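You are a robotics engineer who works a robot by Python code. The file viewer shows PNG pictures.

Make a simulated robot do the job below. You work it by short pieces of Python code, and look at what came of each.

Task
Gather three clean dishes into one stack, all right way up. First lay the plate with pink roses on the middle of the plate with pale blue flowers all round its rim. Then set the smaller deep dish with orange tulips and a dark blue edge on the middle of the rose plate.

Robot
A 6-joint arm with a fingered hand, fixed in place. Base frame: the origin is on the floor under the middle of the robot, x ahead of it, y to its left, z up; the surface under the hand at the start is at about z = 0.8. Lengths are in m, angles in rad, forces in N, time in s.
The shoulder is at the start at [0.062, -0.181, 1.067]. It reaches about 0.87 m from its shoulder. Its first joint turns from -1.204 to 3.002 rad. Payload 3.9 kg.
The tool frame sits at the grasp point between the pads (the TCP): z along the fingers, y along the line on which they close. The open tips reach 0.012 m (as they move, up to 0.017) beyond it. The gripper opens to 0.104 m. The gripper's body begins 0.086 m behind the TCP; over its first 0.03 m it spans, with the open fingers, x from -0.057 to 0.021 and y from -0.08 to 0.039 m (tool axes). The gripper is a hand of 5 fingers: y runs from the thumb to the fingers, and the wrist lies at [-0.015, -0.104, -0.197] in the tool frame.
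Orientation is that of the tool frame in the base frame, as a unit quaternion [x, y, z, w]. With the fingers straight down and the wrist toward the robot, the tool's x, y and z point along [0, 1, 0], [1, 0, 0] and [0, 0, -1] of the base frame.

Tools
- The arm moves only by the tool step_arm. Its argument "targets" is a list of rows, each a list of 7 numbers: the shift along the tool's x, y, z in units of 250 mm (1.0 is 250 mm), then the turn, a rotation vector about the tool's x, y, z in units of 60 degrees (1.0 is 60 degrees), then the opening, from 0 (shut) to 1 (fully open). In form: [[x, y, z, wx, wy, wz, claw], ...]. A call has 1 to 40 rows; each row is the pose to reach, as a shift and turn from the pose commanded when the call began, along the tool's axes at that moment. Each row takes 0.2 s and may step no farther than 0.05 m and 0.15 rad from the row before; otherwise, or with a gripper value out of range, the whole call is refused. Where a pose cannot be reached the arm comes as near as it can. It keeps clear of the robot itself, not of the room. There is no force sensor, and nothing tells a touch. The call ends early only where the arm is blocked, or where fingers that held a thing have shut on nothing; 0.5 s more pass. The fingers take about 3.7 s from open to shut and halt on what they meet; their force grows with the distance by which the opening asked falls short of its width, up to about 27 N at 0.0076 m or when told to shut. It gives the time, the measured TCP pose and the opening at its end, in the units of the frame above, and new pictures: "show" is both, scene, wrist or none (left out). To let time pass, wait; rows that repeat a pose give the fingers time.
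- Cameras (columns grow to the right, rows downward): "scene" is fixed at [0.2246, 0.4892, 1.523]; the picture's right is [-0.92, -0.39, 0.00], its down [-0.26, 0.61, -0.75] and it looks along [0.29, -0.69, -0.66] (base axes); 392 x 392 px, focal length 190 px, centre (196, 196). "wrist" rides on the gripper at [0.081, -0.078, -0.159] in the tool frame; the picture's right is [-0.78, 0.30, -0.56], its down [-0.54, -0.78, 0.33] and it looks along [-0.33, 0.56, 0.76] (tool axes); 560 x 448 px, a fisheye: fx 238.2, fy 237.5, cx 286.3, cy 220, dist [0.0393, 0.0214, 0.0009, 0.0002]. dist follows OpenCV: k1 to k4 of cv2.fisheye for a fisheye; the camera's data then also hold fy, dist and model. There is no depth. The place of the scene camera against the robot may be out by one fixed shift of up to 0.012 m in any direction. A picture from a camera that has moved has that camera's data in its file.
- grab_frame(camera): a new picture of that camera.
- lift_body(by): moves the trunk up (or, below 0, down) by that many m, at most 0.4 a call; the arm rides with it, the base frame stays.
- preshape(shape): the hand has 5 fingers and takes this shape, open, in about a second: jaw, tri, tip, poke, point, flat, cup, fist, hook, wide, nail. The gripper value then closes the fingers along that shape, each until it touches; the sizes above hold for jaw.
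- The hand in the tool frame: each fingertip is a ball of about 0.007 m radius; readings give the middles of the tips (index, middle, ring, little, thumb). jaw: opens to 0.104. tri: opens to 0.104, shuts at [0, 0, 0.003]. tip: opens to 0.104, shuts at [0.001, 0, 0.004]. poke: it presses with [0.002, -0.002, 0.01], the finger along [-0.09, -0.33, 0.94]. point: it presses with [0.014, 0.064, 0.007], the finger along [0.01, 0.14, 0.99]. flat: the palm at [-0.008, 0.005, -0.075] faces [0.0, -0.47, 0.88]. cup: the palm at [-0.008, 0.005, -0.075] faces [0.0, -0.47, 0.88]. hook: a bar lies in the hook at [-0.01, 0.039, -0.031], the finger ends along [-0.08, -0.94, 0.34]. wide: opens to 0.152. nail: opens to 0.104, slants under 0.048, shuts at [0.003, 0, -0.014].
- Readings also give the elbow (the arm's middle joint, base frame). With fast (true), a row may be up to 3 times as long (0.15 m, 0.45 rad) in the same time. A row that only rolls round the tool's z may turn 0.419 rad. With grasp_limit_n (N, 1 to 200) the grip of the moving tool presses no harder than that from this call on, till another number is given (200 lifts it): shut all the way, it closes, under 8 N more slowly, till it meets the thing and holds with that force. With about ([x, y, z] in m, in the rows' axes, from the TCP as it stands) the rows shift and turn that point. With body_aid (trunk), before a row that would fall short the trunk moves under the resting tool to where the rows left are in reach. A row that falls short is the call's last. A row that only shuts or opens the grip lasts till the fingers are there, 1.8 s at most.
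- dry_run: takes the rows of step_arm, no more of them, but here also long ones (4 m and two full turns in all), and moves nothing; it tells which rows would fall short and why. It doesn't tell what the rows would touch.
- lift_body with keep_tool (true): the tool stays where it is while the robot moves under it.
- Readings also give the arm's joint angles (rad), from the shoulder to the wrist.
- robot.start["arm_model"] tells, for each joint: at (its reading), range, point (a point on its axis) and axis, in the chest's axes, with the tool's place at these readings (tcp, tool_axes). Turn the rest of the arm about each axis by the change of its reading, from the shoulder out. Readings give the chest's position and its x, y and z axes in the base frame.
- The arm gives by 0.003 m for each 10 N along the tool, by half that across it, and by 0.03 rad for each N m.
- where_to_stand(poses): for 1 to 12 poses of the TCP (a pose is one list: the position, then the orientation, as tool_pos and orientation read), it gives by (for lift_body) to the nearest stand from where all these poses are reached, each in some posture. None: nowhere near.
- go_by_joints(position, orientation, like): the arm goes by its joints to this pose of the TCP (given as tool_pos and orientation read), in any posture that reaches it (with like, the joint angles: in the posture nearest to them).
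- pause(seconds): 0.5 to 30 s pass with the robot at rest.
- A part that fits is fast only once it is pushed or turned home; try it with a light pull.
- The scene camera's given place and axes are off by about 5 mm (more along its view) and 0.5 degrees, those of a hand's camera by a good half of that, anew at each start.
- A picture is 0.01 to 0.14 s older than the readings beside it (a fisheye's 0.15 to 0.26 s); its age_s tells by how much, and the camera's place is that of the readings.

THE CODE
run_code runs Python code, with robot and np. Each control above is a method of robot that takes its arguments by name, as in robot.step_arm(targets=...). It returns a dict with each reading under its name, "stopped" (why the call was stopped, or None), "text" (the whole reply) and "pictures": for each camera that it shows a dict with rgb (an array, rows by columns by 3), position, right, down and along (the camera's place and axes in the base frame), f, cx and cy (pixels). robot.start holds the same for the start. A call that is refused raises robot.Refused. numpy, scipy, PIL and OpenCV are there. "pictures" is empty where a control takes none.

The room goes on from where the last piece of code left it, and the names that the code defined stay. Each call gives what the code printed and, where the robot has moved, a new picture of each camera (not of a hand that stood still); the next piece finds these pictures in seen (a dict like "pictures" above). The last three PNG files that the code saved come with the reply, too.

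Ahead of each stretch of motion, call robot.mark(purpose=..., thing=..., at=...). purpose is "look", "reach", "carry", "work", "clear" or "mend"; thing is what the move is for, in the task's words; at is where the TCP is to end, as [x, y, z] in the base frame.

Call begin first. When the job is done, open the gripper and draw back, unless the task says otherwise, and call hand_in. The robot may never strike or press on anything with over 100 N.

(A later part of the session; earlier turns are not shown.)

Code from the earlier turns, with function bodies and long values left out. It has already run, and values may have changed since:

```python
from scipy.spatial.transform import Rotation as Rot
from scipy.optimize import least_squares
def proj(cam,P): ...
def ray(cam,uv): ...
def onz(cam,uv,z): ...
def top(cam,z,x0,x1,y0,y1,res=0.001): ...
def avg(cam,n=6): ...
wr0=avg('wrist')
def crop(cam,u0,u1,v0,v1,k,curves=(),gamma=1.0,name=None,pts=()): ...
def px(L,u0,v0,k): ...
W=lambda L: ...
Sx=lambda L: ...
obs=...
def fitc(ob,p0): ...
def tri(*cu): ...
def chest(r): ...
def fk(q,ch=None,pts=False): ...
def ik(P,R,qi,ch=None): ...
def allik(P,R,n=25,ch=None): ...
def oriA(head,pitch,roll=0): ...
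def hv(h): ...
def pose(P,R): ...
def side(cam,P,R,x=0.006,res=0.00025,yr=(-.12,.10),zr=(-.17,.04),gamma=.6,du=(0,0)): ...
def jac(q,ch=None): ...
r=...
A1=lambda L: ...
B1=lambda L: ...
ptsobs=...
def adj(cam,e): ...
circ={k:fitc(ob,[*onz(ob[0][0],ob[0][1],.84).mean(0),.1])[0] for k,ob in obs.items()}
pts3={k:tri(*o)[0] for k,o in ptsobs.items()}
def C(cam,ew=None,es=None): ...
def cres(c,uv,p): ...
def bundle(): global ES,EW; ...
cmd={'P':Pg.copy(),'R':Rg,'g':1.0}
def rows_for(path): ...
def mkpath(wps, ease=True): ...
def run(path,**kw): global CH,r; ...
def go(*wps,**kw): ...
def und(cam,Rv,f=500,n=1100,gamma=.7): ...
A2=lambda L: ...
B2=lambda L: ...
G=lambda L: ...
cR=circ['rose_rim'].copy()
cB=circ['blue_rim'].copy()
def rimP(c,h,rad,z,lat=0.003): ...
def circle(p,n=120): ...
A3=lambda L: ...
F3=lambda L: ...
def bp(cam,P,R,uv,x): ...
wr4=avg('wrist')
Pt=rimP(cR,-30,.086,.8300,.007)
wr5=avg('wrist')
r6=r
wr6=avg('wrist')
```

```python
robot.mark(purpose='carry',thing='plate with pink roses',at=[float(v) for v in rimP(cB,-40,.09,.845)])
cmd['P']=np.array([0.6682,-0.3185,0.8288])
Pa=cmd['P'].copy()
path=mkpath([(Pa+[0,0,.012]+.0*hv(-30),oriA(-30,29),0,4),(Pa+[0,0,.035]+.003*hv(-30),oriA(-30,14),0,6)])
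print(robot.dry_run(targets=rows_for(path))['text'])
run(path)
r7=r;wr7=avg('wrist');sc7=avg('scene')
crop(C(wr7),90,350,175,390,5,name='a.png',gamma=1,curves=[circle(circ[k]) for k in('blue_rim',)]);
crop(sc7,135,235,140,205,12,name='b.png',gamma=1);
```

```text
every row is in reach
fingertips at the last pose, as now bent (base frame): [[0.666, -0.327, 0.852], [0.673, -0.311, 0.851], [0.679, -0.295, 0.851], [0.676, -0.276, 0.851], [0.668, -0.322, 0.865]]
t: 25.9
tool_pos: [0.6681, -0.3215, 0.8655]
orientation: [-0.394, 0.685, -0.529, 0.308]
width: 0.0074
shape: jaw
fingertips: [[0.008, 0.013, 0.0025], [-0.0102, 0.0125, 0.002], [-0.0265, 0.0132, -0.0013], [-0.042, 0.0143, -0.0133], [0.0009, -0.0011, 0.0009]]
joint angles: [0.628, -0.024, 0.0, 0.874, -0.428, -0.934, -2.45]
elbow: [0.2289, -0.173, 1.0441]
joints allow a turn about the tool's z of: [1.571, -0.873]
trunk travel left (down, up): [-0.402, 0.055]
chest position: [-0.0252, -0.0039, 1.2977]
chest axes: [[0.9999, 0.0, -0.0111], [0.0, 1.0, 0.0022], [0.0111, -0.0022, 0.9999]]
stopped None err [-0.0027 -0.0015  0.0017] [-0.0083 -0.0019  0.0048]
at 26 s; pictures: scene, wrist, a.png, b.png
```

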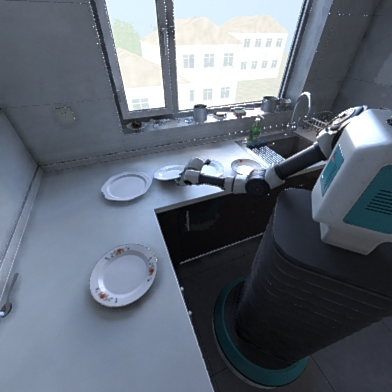

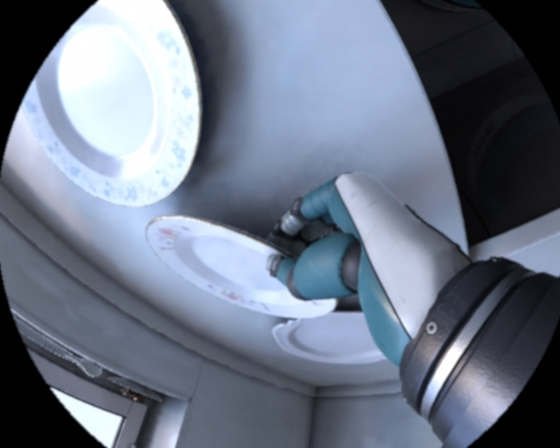

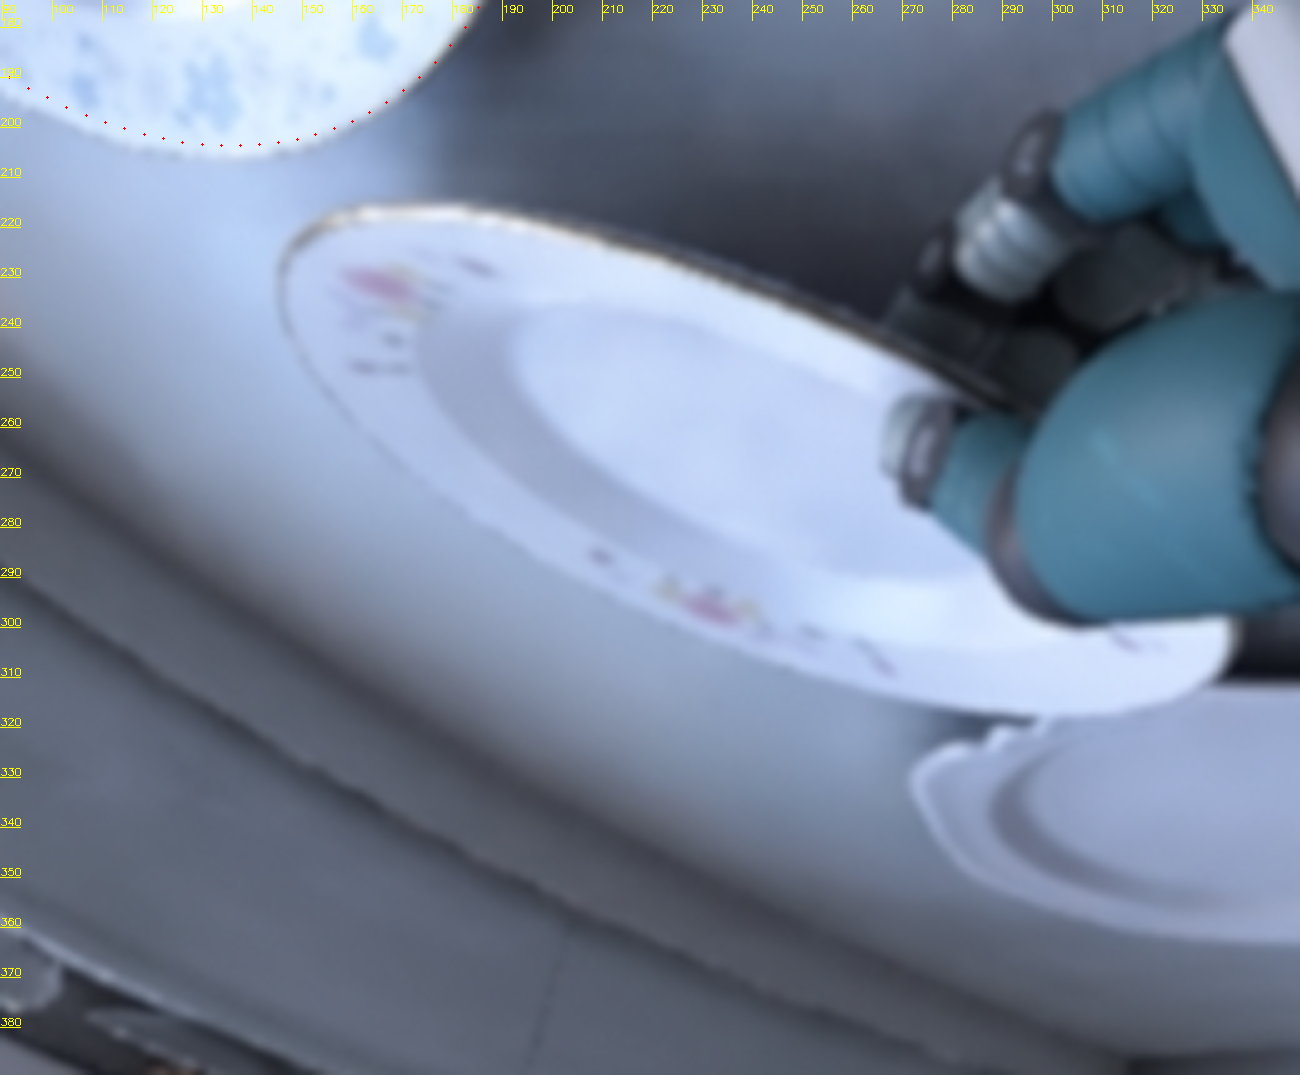

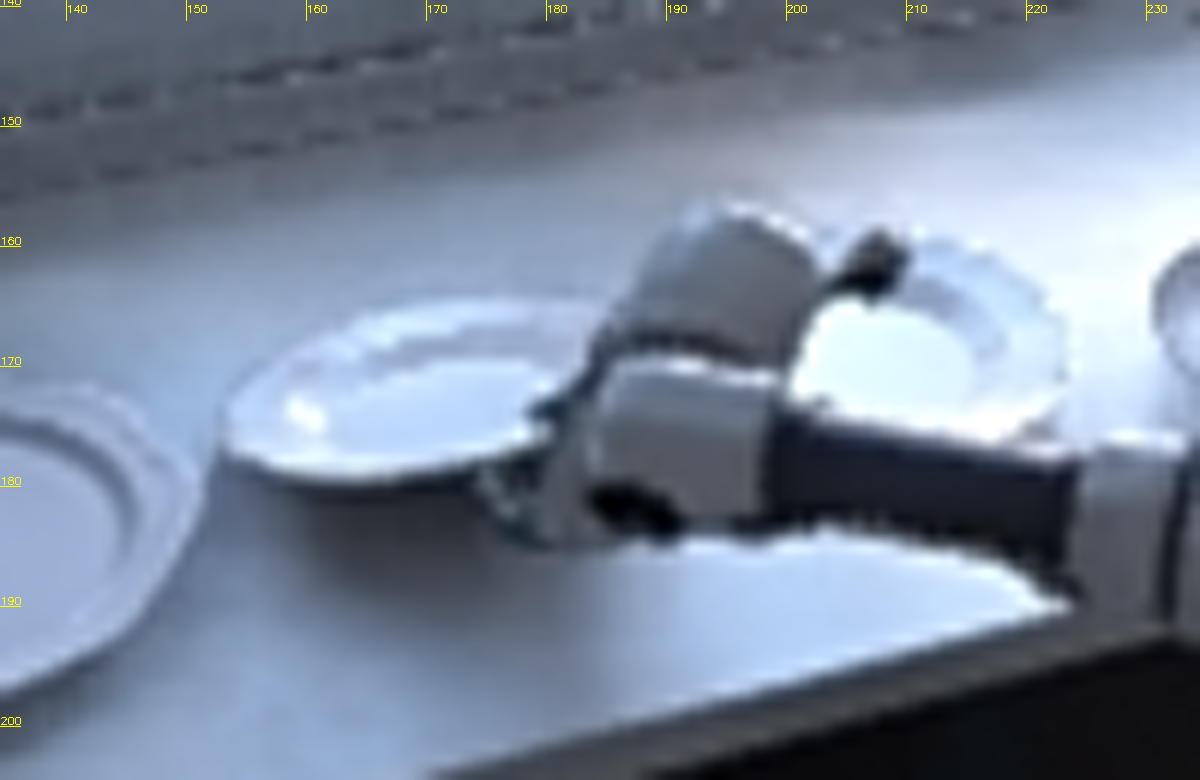

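```python
feat={k:pts3[k]-cR[:3] for k in ['r1','r2','r3','d1','d2','d3','e1','e2','e3']}
for k in feat: feat[k][2]={'r':-.0035,'d':-.0035,'e':-.0028}[k[0]]
def tcirc(c,R,rad,dz=0,n=400):
    a=np.linspace(0,2*np.pi,n,endpoint=False);return R.apply(np.stack([rad*np.cos(a),rad*np.sin(a),0*a+dz],1))+c
def dcurve(U,uv):
    i=np.linalg.norm(uv[:,None]-U[None],axis=2).argmin(1);t=U[(i+1)%len(U)]-U[i-1];t/=np.linalg.norm(t,axis=1)[:,None];d=uv-U[i]
    return d[:,0]*t[:,1]-d[:,1]*t[:,0]
def ppose(cam,rr,fs,rim,x0,h=-30,rad=.1147,extra=()):
    c=C(cam)
    def f(x):
        R=Rot.from_rotvec(x[3:]);o=[(proj(c,R.apply(feat[k])+x[:3])[0]-u) for k,u in fs.items()]
        if rim is not None: o.append(dcurve(proj(c,tcirc(x[:3],R,rad)),rim))
        for cc,uv in extra: o.append(dcurve(proj(C(cc),tcirc(x[:3],R,rad)),uv))
        if not fs: o.append([x[5]])
        return np.concatenate(o)
    s=least_squares(f,x0,x_scale=[.01]*3+[.1]*3);x=s.x;R=Rot.from_rotvec(x[3:]);n=R.apply([0,0,1])
    print('centre',x[:3],'droop',np.degrees(np.arcsin(n@hv(h))).round(1),'left-down',np.degrees(np.arcsin(n@hv(h+90))).round(1),'yaw',np.degrees(x[5]).round(1),'rms',s.fun.std().round(2))
    T=Rot.from_quat(rr['orientation']).apply(rr['fingertips'])+rr['tool_pos'];L=R.inv().apply(T-x[:3])
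    print('tip depth',rad-np.hypot(L[:,0],L[:,1]),'tip h',L[:,2])
    print('lowest foot',tcirc(x[:3],R,.063,-.0245)[:,2].min(),'lowest rim',tcirc(x[:3],R,rad)[:,2].min())
    return x
Z=lambda L:px(L,90,175,5)
x6=ppose(wr6,r6,{k:Z([u])[0] for k,u in dict(r3=(283,436),d3=(429,353),e3=(212,620),d2=(475,901),r2=(613,950),e2=(833,962),d1=(1125,762)).items()},None,np.r_[cR[:3],0,0,0])
x7=ppose(wr7,r7,{k:Z([u])[0] for k,u in dict(r3=(380,285),d3=(476,267),e3=(365,367),d2=(600,555),r2=(708,609),e2=(884,668),d1=(1125,640)).items()},Z([(279,290),(310,228),(400,205),(550,218),(700,260),(850,318),(990,392),(1238,640),(1180,704),(1060,717),(900,697),(700,636),(500,530),(340,408)]),np.r_[cR[:3],0,0,0])
```

```text
centre [ 0.7488 -0.3594  0.8266] droop 0.8 left-down 0.2 yaw 0.1 rms 0.25
tip depth [ 0.0195  0.0179  0.0124 -0.0032  0.0229] tip h [-0.0123 -0.0128 -0.0124 -0.0081 -0.0004]
lowest foot 0.8011448919937099 lowest rim 0.8248722338580844
centre [ 0.7528 -0.3626  0.8435] droop 12.8 left-down 0.8 yaw 0.3 rms 0.52
tip depth [ 0.0193  0.0198  0.0145 -0.0011  0.0189] tip h [-0.0126 -0.0118 -0.0121 -0.0125  0.0017]
lowest foot 0.8057153596579962 lowest rim 0.818174175538555
at 26 s; pictures: none, as the robot has not moved
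```

```python
path=mkpath([(cmd['P']+[-.004,0,.048],oriA(-31,0),0,8)])
print(robot.dry_run(targets=rows_for(path))['text'])
run(path)
r8=r;wr8=avg('wrist');sc8=avg('scene')
crop(C(wr8),90,350,175,390,5,name='a.png',gamma=1,curves=[circle(circ[k]) for k in('blue_rim',)]);
crop(sc8,135,235,140,205,12,name='b.png',gamma=1);
crop(C(wr8),20,240,0,220,5,name='c.png',gamma=1.5,curves=[circle(circ[k]) for k in('blue_rim',)]);
```

```text
every row is in reach
fingertips at the last pose, as now bent (base frame): [[0.663, -0.329, 0.902], [0.671, -0.313, 0.901], [0.678, -0.297, 0.901], [0.675, -0.278, 0.9], [0.665, -0.322, 0.915]]
t: 27.7
tool_pos: [0.6651, -0.3214, 0.9131]
orientation: [-0.35, 0.617, -0.613, 0.349]
width: 0.0087
shape: jaw
fingertips: [[0.0072, 0.0126, 0.0028], [-0.0113, 0.0137, 0.0026], [-0.0269, 0.0122, -0.0012], [-0.042, 0.0143, -0.0133], [0.0013, -0.0024, 0.0]]
joint angles: [0.51, -0.052, 0.0, 1.044, -0.67, -0.812, -2.314]
elbow: [0.1985, -0.1644, 1.021]
joints allow a turn about the tool's z of: [1.396, -1.047]
trunk travel left (down, up): [-0.402, 0.055]
chest position: [-0.0252, -0.004, 1.2977]
chest axes: [[0.9999, 0.0, -0.0111], [0.0, 1.0, 0.0023], [0.0111, -0.0023, 0.9999]]
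stopped None err [-0.0017 -0.0014  0.0013] [-0.0056 -0.0038  0.0016]
at 28 s; pictures: scene, wrist, a.png, b.png, c.png
```

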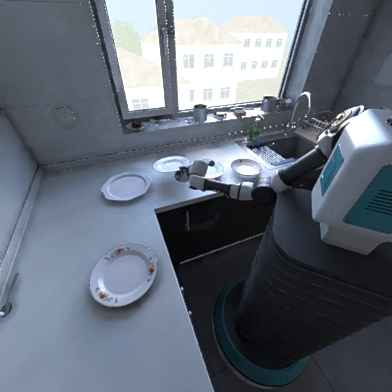

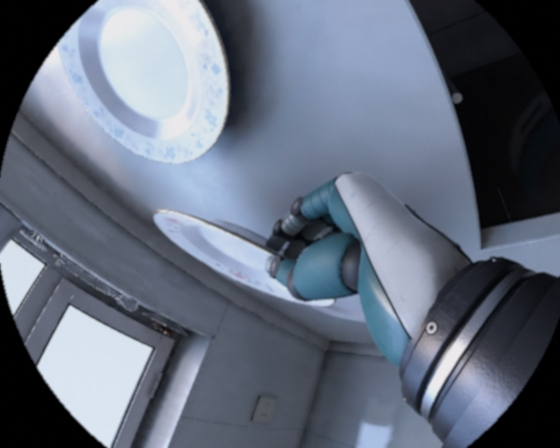

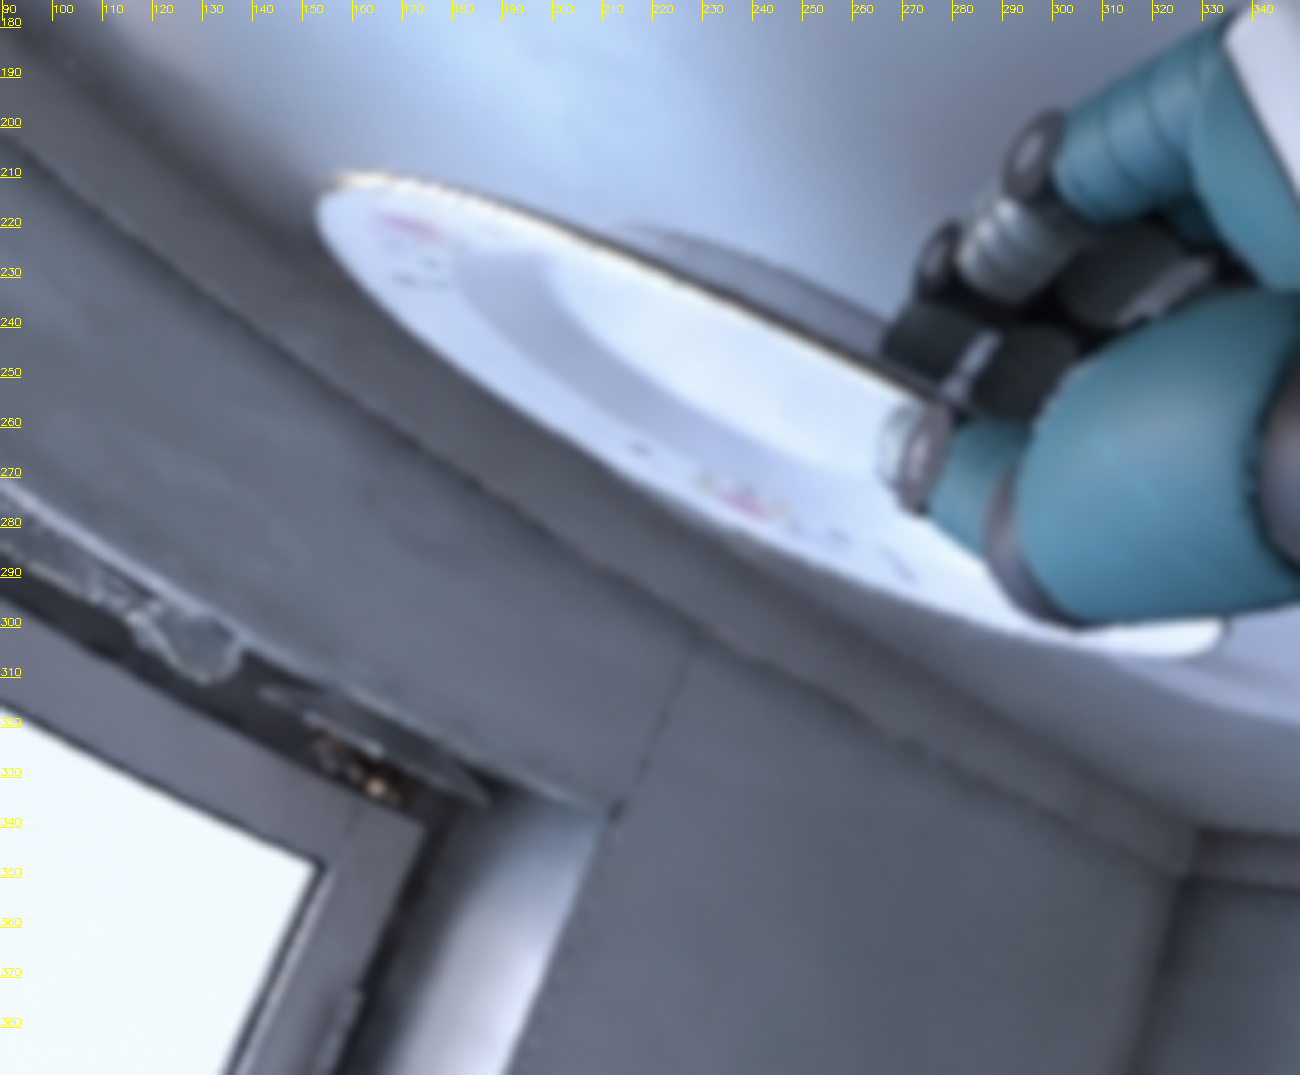

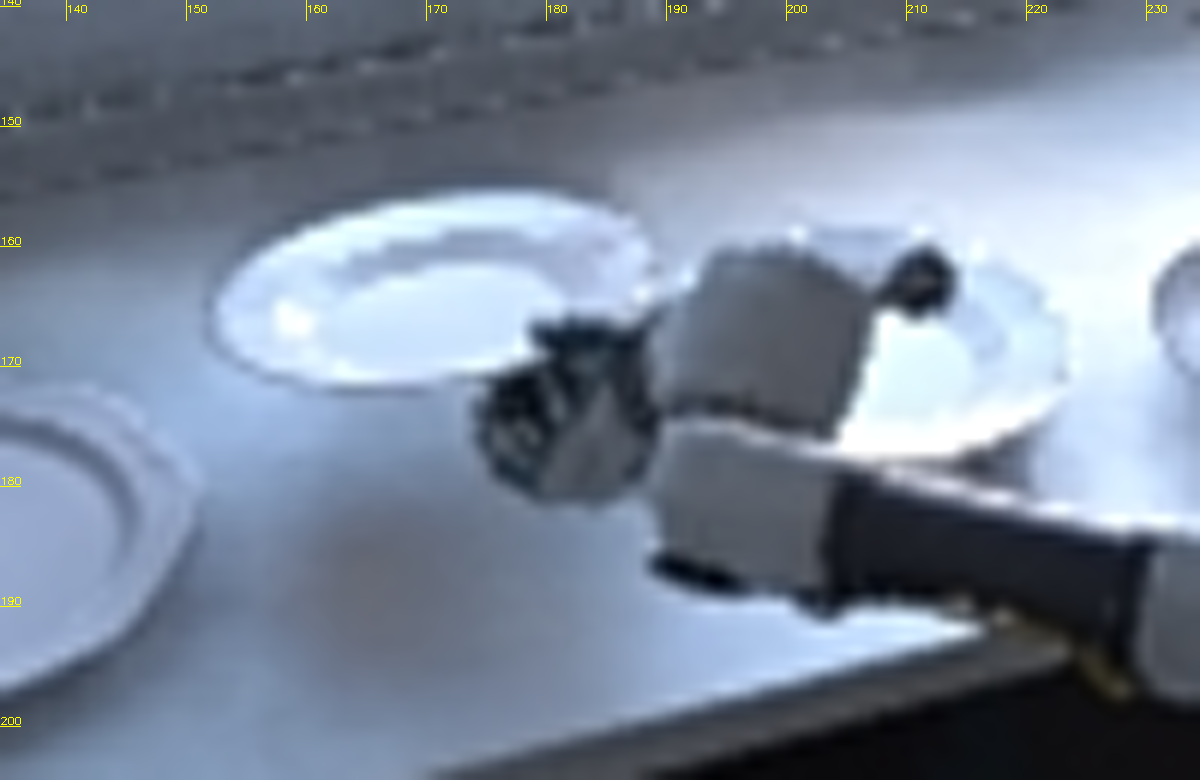

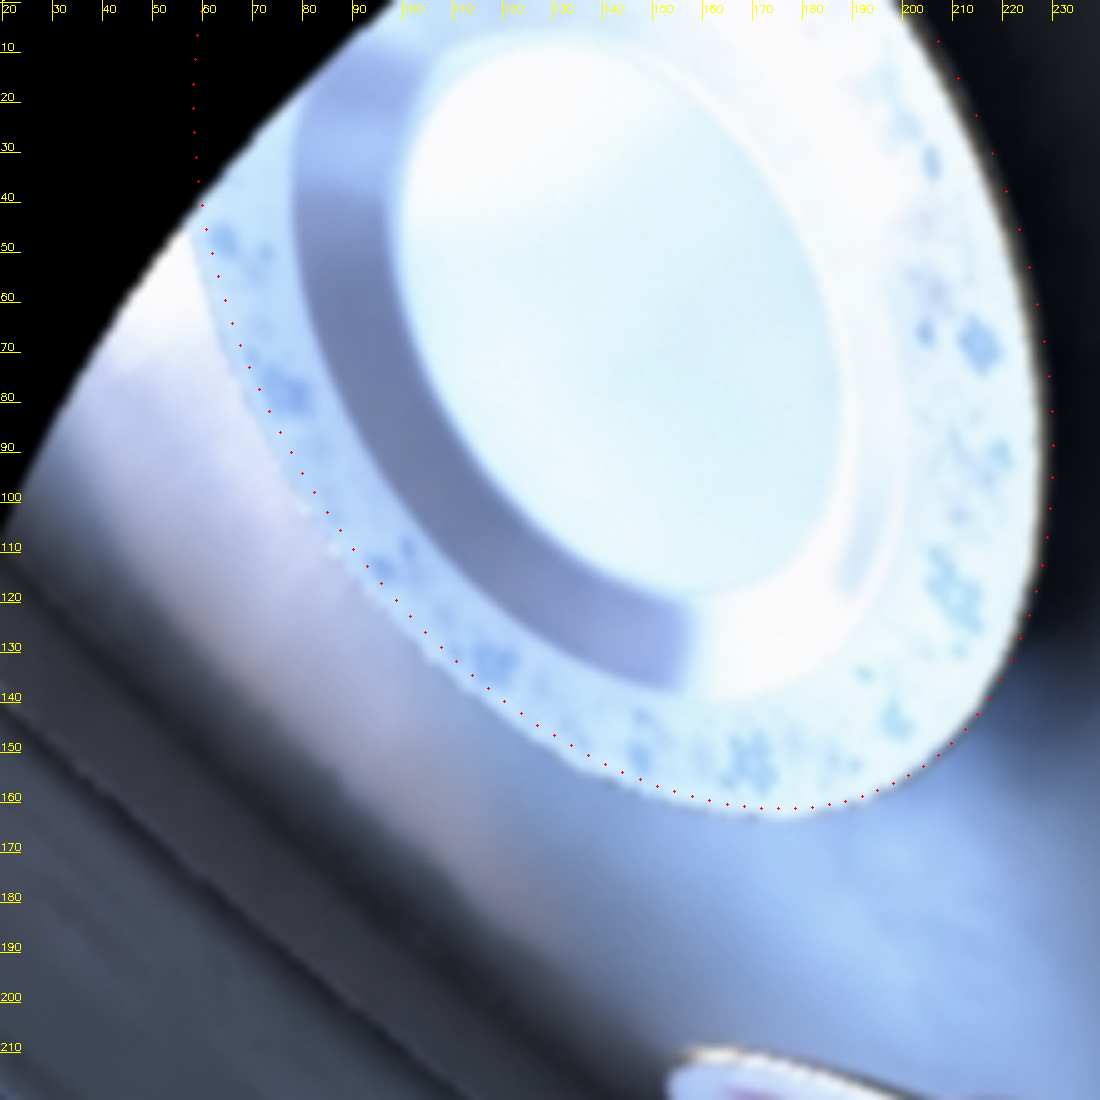

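```python
x8=ppose(wr8,r8,{k:Z([u])[0] for k,u in dict(r3=(412,226),e3=(404,278),d2=(642,449),r2=(742,504),e2=(908,574)).items()},Z([(315,215),(335,180),(390,171),(500,200),(600,238),(750,303),(900,373),(1226,635),(1170,659),(1020,636),(850,582),(650,487),(500,397),(370,295)]),x7)
Y=lambda L:px(L,20,0,5)
for k,u in dict(b1=(751,762),b2=(897,722),b3=(980,346),b6=(932,161),b8=(864,673),b9=(641,755),b10=(383,569),b11=(925,333),b13=(408,548)).items():
    print(k,onz(C(wr8),Y([u]),pts3[k][2])[0]-pts3[k])
```

```text
centre [ 0.7385 -0.36    0.8961] droop 27.2 left-down 2.3 yaw -3.7 rms 9.81
tip depth [0.0408 0.0413 0.034  0.0193 0.0321] tip h [-0.0331 -0.0334 -0.033  -0.0396 -0.0208]
lowest foot 0.8454686941036358 lowest rim 0.8435608295414445
b1 [ 0.0045 -0.0046  0.    ]
b2 [ 0.0037 -0.0027  0.    ]
b3 [ 0.0017 -0.0023  0.    ]
b6 [ 0.0007 -0.0022  0.    ]
b8 [ 0.0031 -0.0032  0.    ]
b9 [ 0.0046 -0.0055  0.    ]
b10 [ 0.0038 -0.0081  0.    ]
b11 [ 0.0015 -0.0027  0.    ]
b13 [ 0.004  -0.0072  0.    ]
at 28 s; pictures: none, as the robot has not moved
```

```python
for k,u in dict(b1=(751,762),b2=(897,722),b3=(980,346),b6=(932,161),b8=(864,673),b9=(641,755),b10=(383,569),b11=(925,333),b13=(408,548)).items(): ptsobs[k].append((wr8,Y([u])[0]))
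Z4=lambda L:px(L,100,175,5)
for k,u in dict(r3=(207,498),d3=(346,418),e3=(144,671),d2=(403,938),r2=(540,985),e2=(752,992),d1=(1028,796),e1=(931,499),b2=(134,295),b8=(93,238)).items(): ptsobs[k].append((wr4,Z4([u])[0]))
import io,contextlib
with contextlib.redirect_stdout(io.StringIO()) as o: bundle()
print('\n'.join(o.getvalue().split('\n')[:12]))
f8={k:Z([u])[0] for k,u in dict(r3=(412,226),e3=(404,278),d2=(642,449),r2=(742,504),e2=(908,574)).items()}
x8=ppose(wr8,r8,f8,None,x7+[0,0,.06,0,0,0])
x8=ppose(wr8,r8,f8,Z([(315,215),(335,180),(390,171),(500,200),(600,238),(750,303),(900,373),(1226,635),(1170,659),(1020,636),(850,582),(650,487),(500,397),(370,295)]),x8)
```

```text
rms 0.8087677909412584 
EW [ 0.0051  0.0046 -0.0004  0.0038  0.003  -0.0088] [0.0005 0.0005 0.0007 0.0011 0.0011 0.0022] 
ES [-0.0019  0.0048 -0.0036 -0.0026  0.0002 -0.0084]
rose_rim [ 0.7464 -0.3579  0.828   0.115 ] [0.0012 0.0005 0.001  0.0005]
rose_bot [ 0.7481 -0.3578  0.8076  0.0635] [0.0025 0.0009 0.0022 0.0006]
rose_in [ 0.7467 -0.3564  0.8226  0.0839] [0.0026 0.0009 0.0021 0.0008]
blue_rim [ 0.5713 -0.513   0.826   0.1162] [0.0007 0.001  0.0011 0.0005]
blue_bot [ 0.571  -0.5154  0.8056  0.0647] [0.0013 0.0026 0.0026 0.0008]
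tul_rim [ 0.3323 -0.6258  0.8321  0.1008] [0.0014 0.0042 0.0048 0.0012]
tul_bot [ 0.3338 -0.6203  0.8131  0.0519] [0.0027 0.0096 0.0115 0.0019]
blue_in [ 0.5703 -0.5112  0.8217  0.085 ] [0.0013 0.0025 0.0024 0.001 ]
r1 [ 0.7193 -0.2681  0.8173] 0.0074
centre [ 0.7465 -0.3644  0.8993] droop 10.1 left-down 1.3 yaw -2.3 rms 0.31
tip depth [0.0259 0.0264 0.0199 0.0044 0.0212] tip h [-0.0147 -0.0153 -0.0141 -0.0178 -0.0003]
lowest foot 0.8641233661912476 lowest rim 0.8791343096830266
centre [ 0.7469 -0.3647  0.8996] droop 9.2 left-down 1.0 yaw -2.2 rms 0.6
tip depth [0.0253 0.0258 0.0194 0.0038 0.0208] tip h [-0.0137 -0.0145 -0.0132 -0.0169  0.0008]
lowest foot 0.8652239942560871 lowest rim 0.8810511693125316
at 28 s; pictures: none, as the robot has not moved
```

```python
cB=circ['blue_rim'].copy();hB=-33
def BP(f,z,l=-0.005): return np.array([cB[0],cB[1],z])+f*hv(hB)+l*hv(hB+90)-off
off=np.array([-0.0012,-0.001,0.001])
path=mkpath([((cmd['P']+BP(-.093,.915))/2,oriA(-32,0),0,6),(BP(-.093,.898),oriA(hB,2),0,7)])
print(robot.dry_run(targets=rows_for(path))['text'])
run(path)
r9=r;wr9=avg('wrist');sc9=avg('scene')
crop(C(wr9),130,380,130,340,5,name='a.png',gamma=1.3,curves=[circle(circ[k]) for k in('blue_rim',)]);
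crop(sc9,170,270,130,195,12,name='b.png',gamma=1);
crop(C(wr9),20,240,0,220,5,name='c.png',gamma=1.5,curves=[circle(circ[k]) for k in('tul_rim',)]);
```

```text
every row is in reach
fingertips at the last pose, as now bent (base frame): [[0.488, -0.473, 0.887], [0.497, -0.458, 0.885], [0.503, -0.443, 0.887], [0.501, -0.424, 0.886], [0.49, -0.468, 0.901]]
t: 30.8
tool_pos: [0.4895, -0.4674, 0.8975]
orientation: [-0.344, 0.631, -0.611, 0.332]
width: 0.0079
shape: jaw
fingertips: [[0.0072, 0.0126, 0.0028], [-0.0108, 0.0135, 0.003], [-0.0269, 0.0122, -0.0012], [-0.042, 0.0143, -0.0133], [0.0013, -0.0024, 0.0]]
joint angles: [-0.031, 0.351, 0.0, 1.676, -0.244, -0.927, -2.346]
elbow: [0.0297, -0.2954, 0.9874]
joints allow a turn about the tool's z of: [1.222, -2.618]
trunk travel left (down, up): [-0.402, 0.055]
chest position: [-0.0273, -0.0042, 1.298]
chest axes: [[1.0, 0.0, -0.0098], [0.0, 1.0, 0.0034], [0.0098, -0.0034, 0.9999]]
stopped None err [-0.0023 -0.0019  0.0005] [ 0.002  -0.002  -0.0015]
at 31 s; pictures: scene, wrist, a.png, b.png, c.png
```

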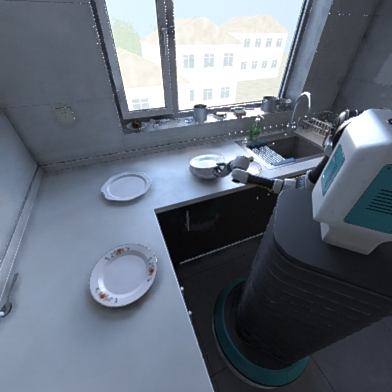

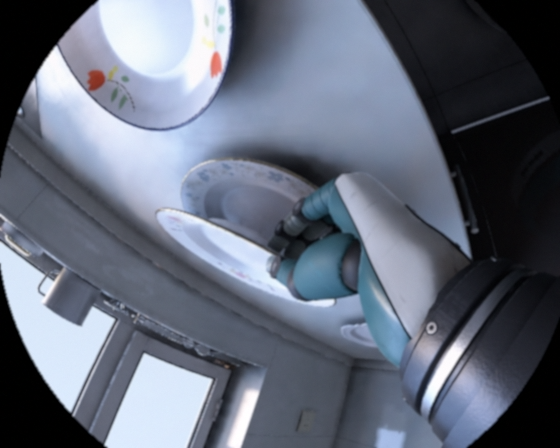

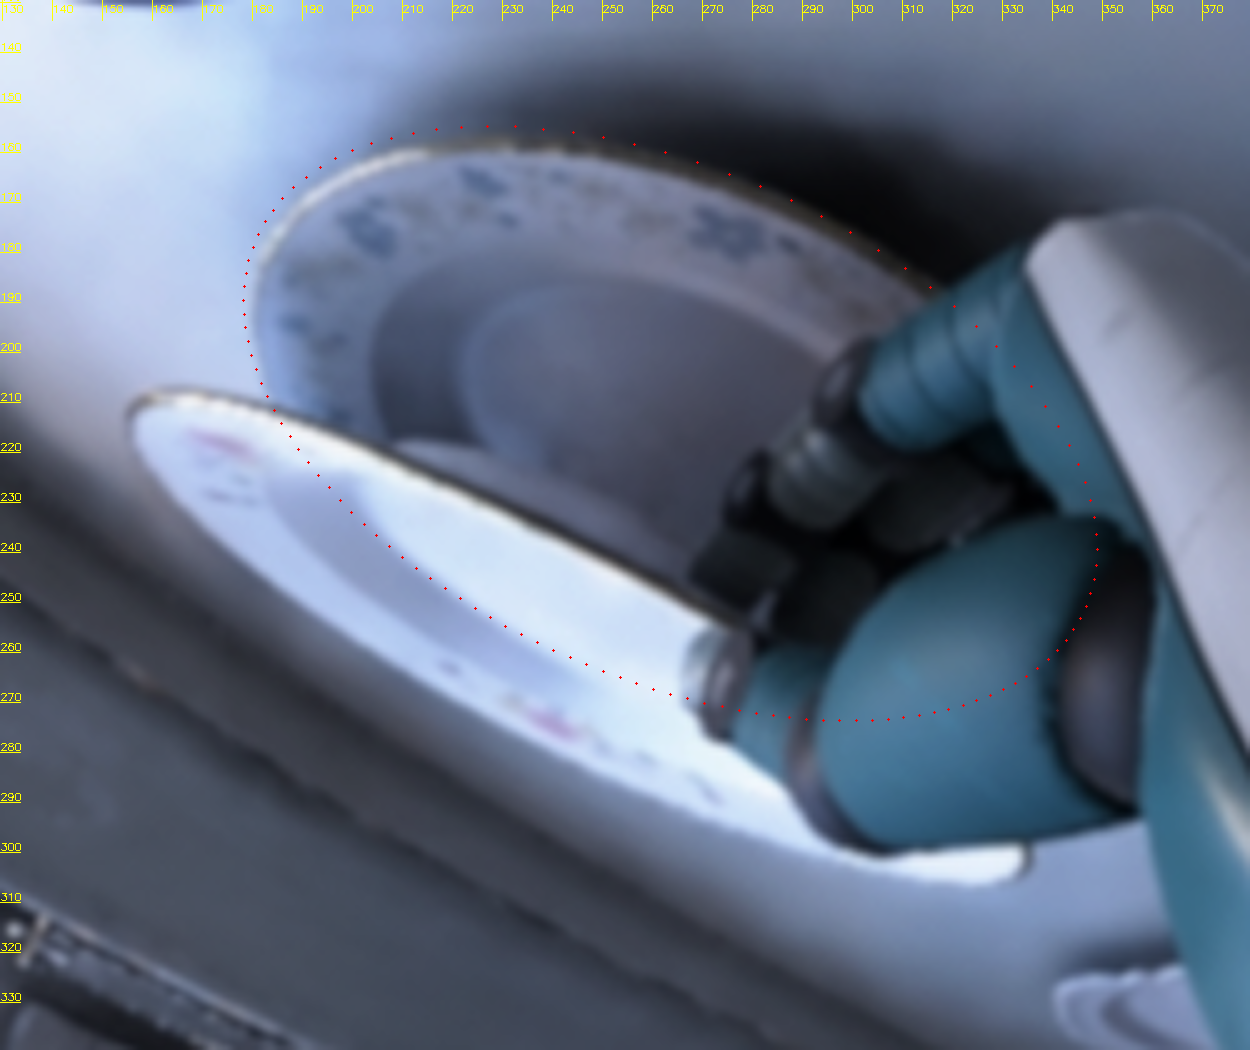

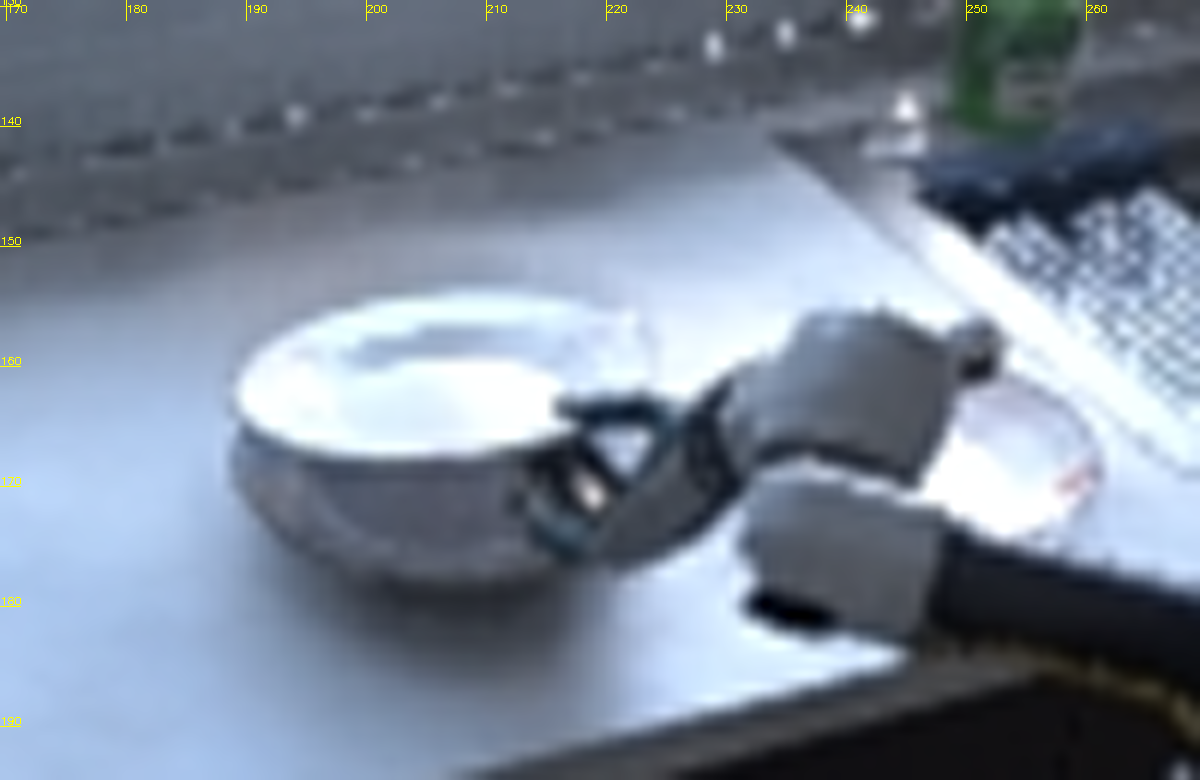

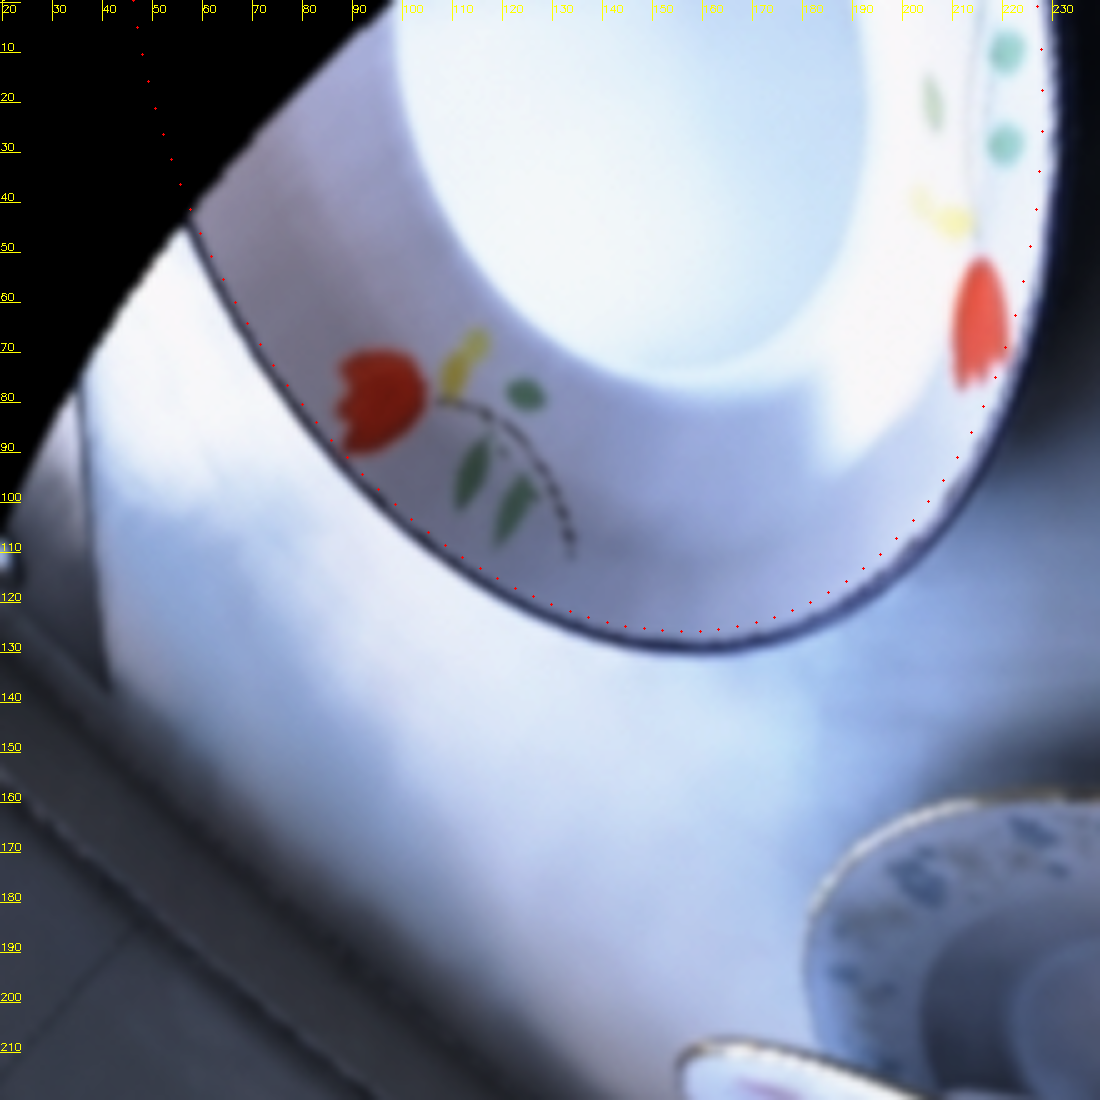

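```python
X=lambda L:px(L,130,130,5)
obs['blue_rim'].append((wr9,X([(262,380),(250,300),(275,222),(340,172),(420,147),(500,142),(600,150),(700,172),(800,212),(880,256),(930,292)])))
ptsobs['b7'].append((wr9,X([(790,244)])[0]));ptsobs['b5'].append((wr9,X([(481,180)])[0]));ptsobs['b4'].append((wr9,X([(368,228)])[0]))
obs['tul_rim'].append((wr9,Y([(192,238),(240,330),(310,428),(400,522),(500,597),(600,640),(700,653),(800,635),(900,572),(975,475),(1025,360),(1050,230),(1059,100),(1053,10)])))
obs['tul_bot'].append((wr9,Y([(394,30),(410,140),(460,255),(540,345),(630,390),(720,392),(790,345),(850,240),(868,120),(860,20)])))
T0=lambda L:px(L,235,360,9)
for k,(u,v) in dict(t1=((660,296),(526,394)),t2=((780,348),(381,398)),t3=((268,286),(980,325)),t4=((234,413),(933,104)),t5=((738,264),(471,476)),t6=((722,226),(515,506))).items(): ptsobs[k]=[(wr0,T0([u])[0]),(wr9,Y([v])[0])]
with contextlib.redirect_stdout(io.StringIO()) as o: bundle()
L=o.getvalue().split('\n');print('\n'.join(L[:11]+L[-7:]))
for k in ['t1','t2','t3','t4','t5','t6']: print(k,np.hypot(*(pts3[k][:2]-circ['tul_rim'][:2])).round(4))
f9={k:X([u])[0] for k,u in dict(r3=(221,443),e3=(216,495),d2=(449,667),r2=(552,724),e2=(714,797)).items()}
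x9=ppose(wr9,r9,f9,None,x8+np.r_[np.array(r9['tool_pos'])-r8['tool_pos'],0,0,0],h=hB)
x9=ppose(wr9,r9,f9,X([(127,425),(145,395),(190,388),(300,416),(400,451),(550,520),(700,594),(1030,862),(975,885),(830,860),(650,800),(450,701),(300,608),(170,500)]),x9,h=hB)
d=x9[:3]-circ['blue_rim'][:3];print('rel',d@hv(hB),d@hv(hB+90),d[2])
d=x9[:3]-r9['tool_pos'];print('in hand',d@hv(hB),d@hv(hB+90),d[2])
```

```text
rms 0.8137487009769386 
EW [ 0.0042  0.0047 -0.0006  0.004   0.0047 -0.0083] [0.0004 0.0004 0.0006 0.0009 0.001  0.0014] 
ES [-0.0009  0.0025 -0.0005 -0.0033 -0.0001 -0.0133]
rose_rim [ 0.746  -0.358   0.8285  0.1148] [0.0011 0.0004 0.001  0.0005]
rose_bot [ 0.7477 -0.358   0.8081  0.0633] [0.0025 0.0008 0.0022 0.0006]
rose_in [ 0.7462 -0.3565  0.8231  0.0837] [0.0026 0.0008 0.0021 0.0008]
blue_rim [ 0.5701 -0.5106  0.8288  0.1149] [0.0006 0.0006 0.0006 0.0002]
blue_bot [ 0.5706 -0.5145  0.8067  0.0644] [0.0013 0.0025 0.0025 0.0008]
tul_rim [ 0.334  -0.6188  0.8391  0.0989] [0.0006 0.0013 0.0011 0.0007]
tul_bot [ 0.3356 -0.6114  0.8216  0.0515] [0.0009 0.004  0.004  0.0013]
blue_in [ 0.57   -0.5109  0.8223  0.0846] [0.0013 0.0025 0.0024 0.001 ]
t1 [ 0.3894 -0.6593  0.8152] 0.0023
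t2 [ 0.3839 -0.6912  0.8273] 0.0021
t3 [ 0.3709 -0.5411  0.8274] 0.0025
t4 [ 0.3404 -0.5544  0.8131] 0.0036
t5 [ 0.402  -0.6693  0.8278] 0.0021
t6 [ 0.4104 -0.6626  0.8249] 0.002

t1 0.0686
t2 0.0879
t3 0.0861
t4 0.0647
t5 0.0847
t6 0.0881
centre [ 0.5704 -0.5133  0.8826] droop 12.4 left-down 0.7 yaw -4.0 rms 0.12
tip depth [0.025  0.0261 0.0194 0.004  0.0202] tip h [-0.0174 -0.018  -0.0173 -0.0215 -0.0031]
lowest foot 0.8451312341196657 lowest rim 0.8579549996382713
centre [ 0.5702 -0.5131  0.8828] droop 11.3 left-down 0.5 yaw -4.0 rms 0.55
tip depth [0.025  0.026  0.0194 0.004  0.0204] tip h [-0.0158 -0.0165 -0.0158 -0.0198 -0.0014]
lowest foot 0.8463383863722 lowest rim 0.8601867728128715
rel 0.0014123151900449643 -0.0020595888902203248 0.05400235584646407
in hand 0.09258826915239012 0.005591152829848311 -0.01474449990302329
at 31 s; pictures: none, as the robot has not moved
```

```python
cB=circ['blue_rim'].copy()
Pb=cmd['P']+0.002*hv(hB+90)
def at(z,f=0): return np.r_[Pb[:2],z]+f*hv(hB)
go((at(.878),oriA(hB,8),0,5))
path=mkpath([(at(.863),oriA(hB,26),0,5),(at(.8495),oriA(hB,44),0,6)])
print(robot.dry_run(targets=rows_for(path))['text'])
run(path,grasp_limit_n=8)
r10=r;wr10=avg('wrist');sc10=avg('scene')
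crop(C(wr10),90,370,175,400,5,name='a.png',gamma=1.5,curves=[circle(circ[k]) for k in('blue_rim',)]);
crop(sc10,170,270,130,195,12,name='b.png',gamma=1);
```

```text
t: 32.7
tool_pos: [0.4913, -0.4661, 0.8801]
orientation: [-0.36, 0.663, -0.576, 0.314]
width: 0.0076
shape: jaw
fingertips: [[0.0072, 0.0126, 0.0028], [-0.0113, 0.0136, 0.003], [-0.0269, 0.0122, -0.0012], [-0.042, 0.0143, -0.0133], [0.0006, -0.0004, 0.0005]]
joint angles: [0.009, 0.354, 0.0, 1.651, -0.136, -1.014, -2.414]
elbow: [0.0436, -0.2966, 0.9897]
joints allow a turn about the tool's z of: [1.396, -2.443]
trunk travel left (down, up): [-0.402, 0.055]
chest position: [-0.0274, -0.004, 1.298]
chest axes: [[1.0, 0.0, -0.0097], [0.0, 1.0, 0.0032], [0.0097, -0.0032, 0.9999]]
stopped None err [-0.0016 -0.0023  0.0021] [ 0.0003 -0.0017  0.0014]
every row is in reach
fingertips at the last pose, as now bent (base frame): [[0.482, -0.466, 0.841], [0.491, -0.452, 0.84], [0.498, -0.437, 0.844], [0.497, -0.419, 0.851], [0.491, -0.466, 0.852]]
t: 35.3
tool_pos: [0.4917, -0.4663, 0.8527]
orientation: [-0.439, 0.809, -0.343, 0.188]
width: 0.0075
shape: jaw
fingertips: [[0.0064, 0.0127, 0.003], [-0.0108, 0.0142, 0.0034], [-0.0275, 0.0134, 0.0009], [-0.0424, 0.0155, -0.0119], [0.0006, -0.0004, 0.0005]]
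joint angles: [0.363, 0.426, 0.0, 1.408, 0.33, -1.635, -2.644]
elbow: [0.1475, -0.3201, 1.0263]
joints allow a turn about the tool's z of: [2.094, -0.349]
trunk travel left (down, up): [-0.402, 0.055]
chest position: [-0.0269, -0.0039, 1.298]
chest axes: [[0.9999, 0.0, -0.0101], [0.0, 1.0, 0.0032], [0.0101, -0.0032, 0.9999]]
stopped None err [-0.0012 -0.0025  0.0032] [ 0.0008 -0.0027  0.0016]
at 35 s; pictures: scene, wrist, a.png, b.png
```

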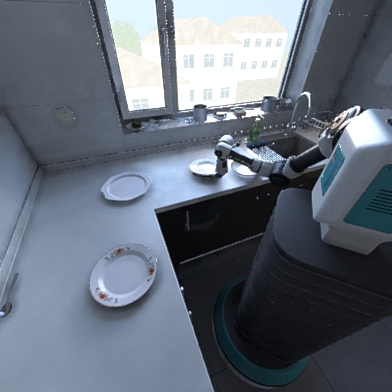

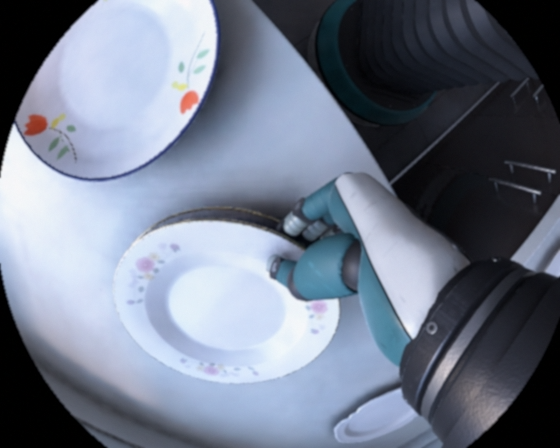

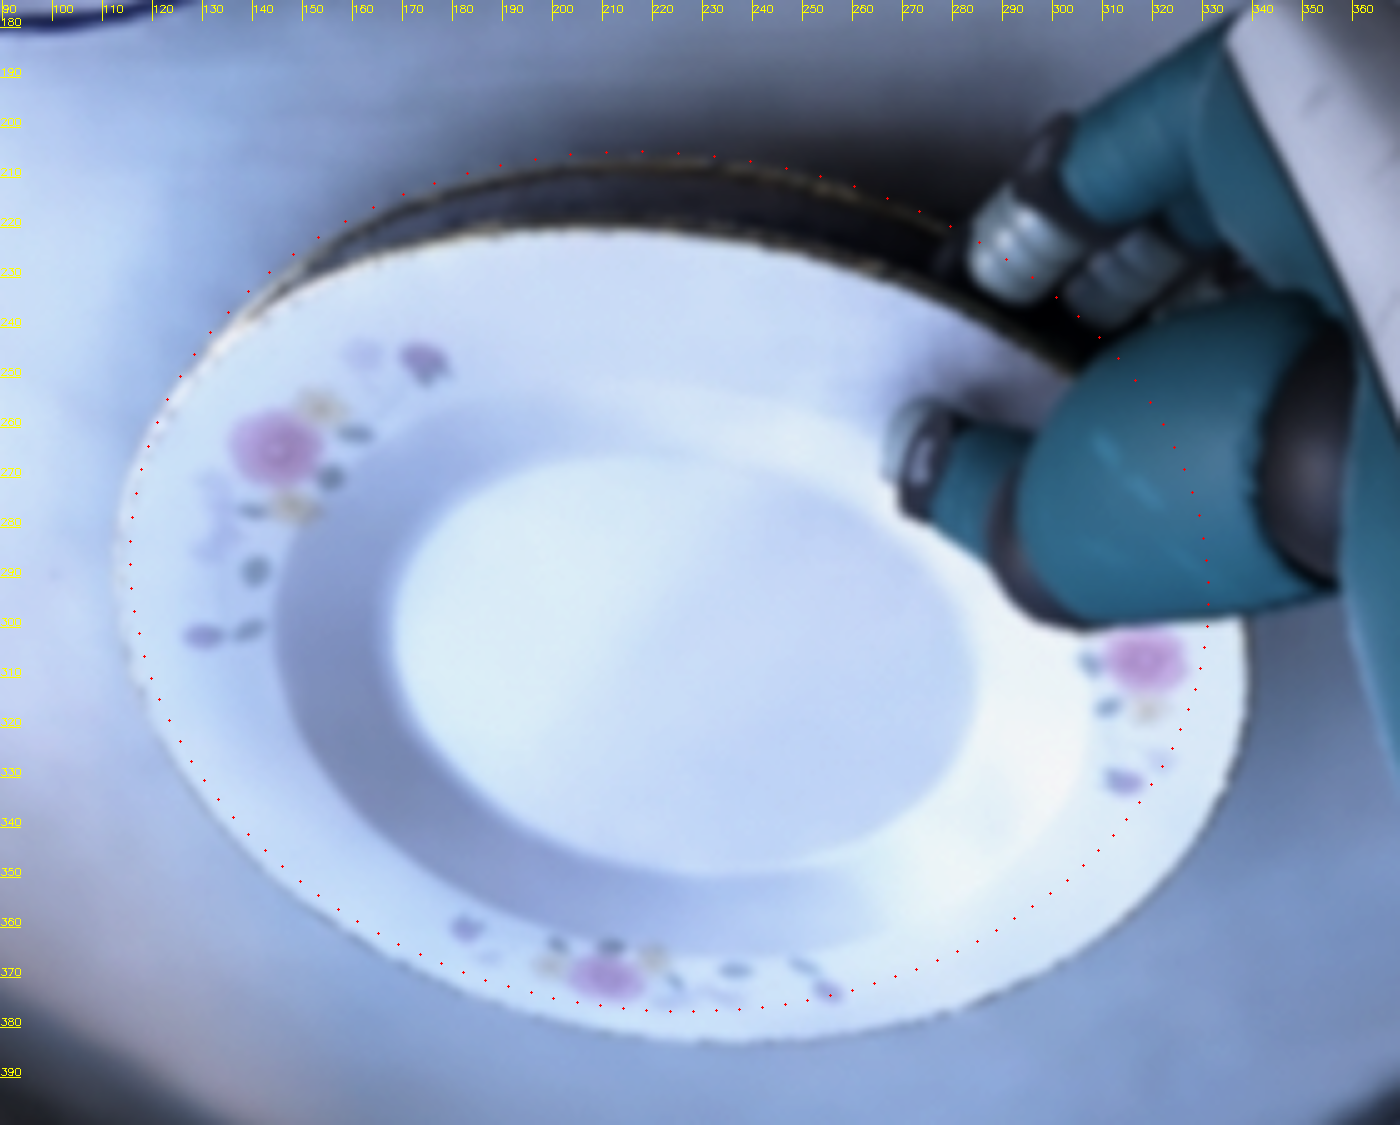

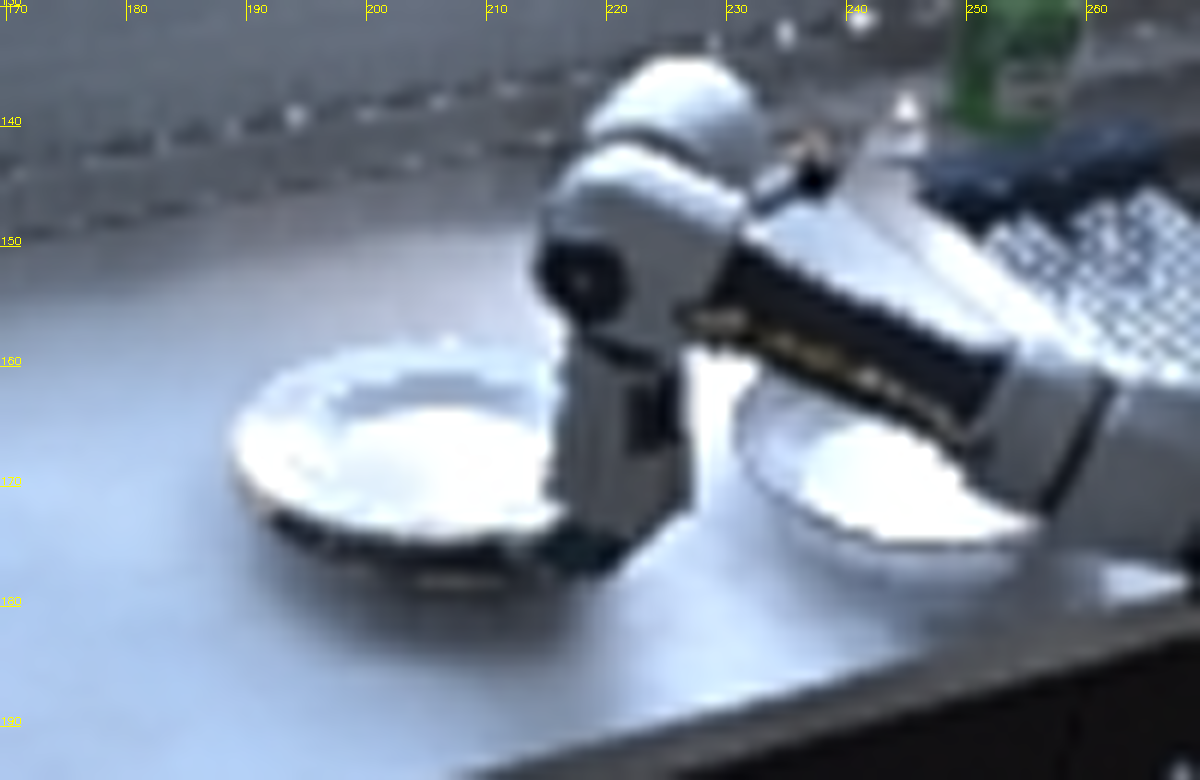

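```python
f10={k:Z([u])[0] for k,u in dict(r3=(276,449),d3=(424,360),e3=(204,636),d2=(466,928),r2=(607,977),e2=(828,992),d1=(1122,783),r1=(1145,661)).items()}
x10=ppose(wr10,r10,f10,None,np.r_[cB[:3],0,0,0],h=hB)
d=x10[:3]-cB[:3];print('rel',d@hv(hB),d@hv(hB+90),d[2])
crop(C(wr10),0,240,0,200,5,name='c.png',gamma=1.8,curves=[circle(circ[k]) for k in('tul_rim',)]);
```

```text
centre [ 0.5722 -0.5103  0.8451] droop 6.0 left-down -0.9 yaw -3.3 rms 0.76
tip depth [ 0.0165  0.0168  0.0133 -0.0016  0.0232] tip h [-0.0136 -0.0153 -0.0133 -0.0073 -0.0019]
lowest foot 0.8141072731344108 lowest rim 0.8330313183918298
rel 0.0015825270979306434 0.0014201212419777366 0.016347074194682287
at 35 s; pictures: c.png
```

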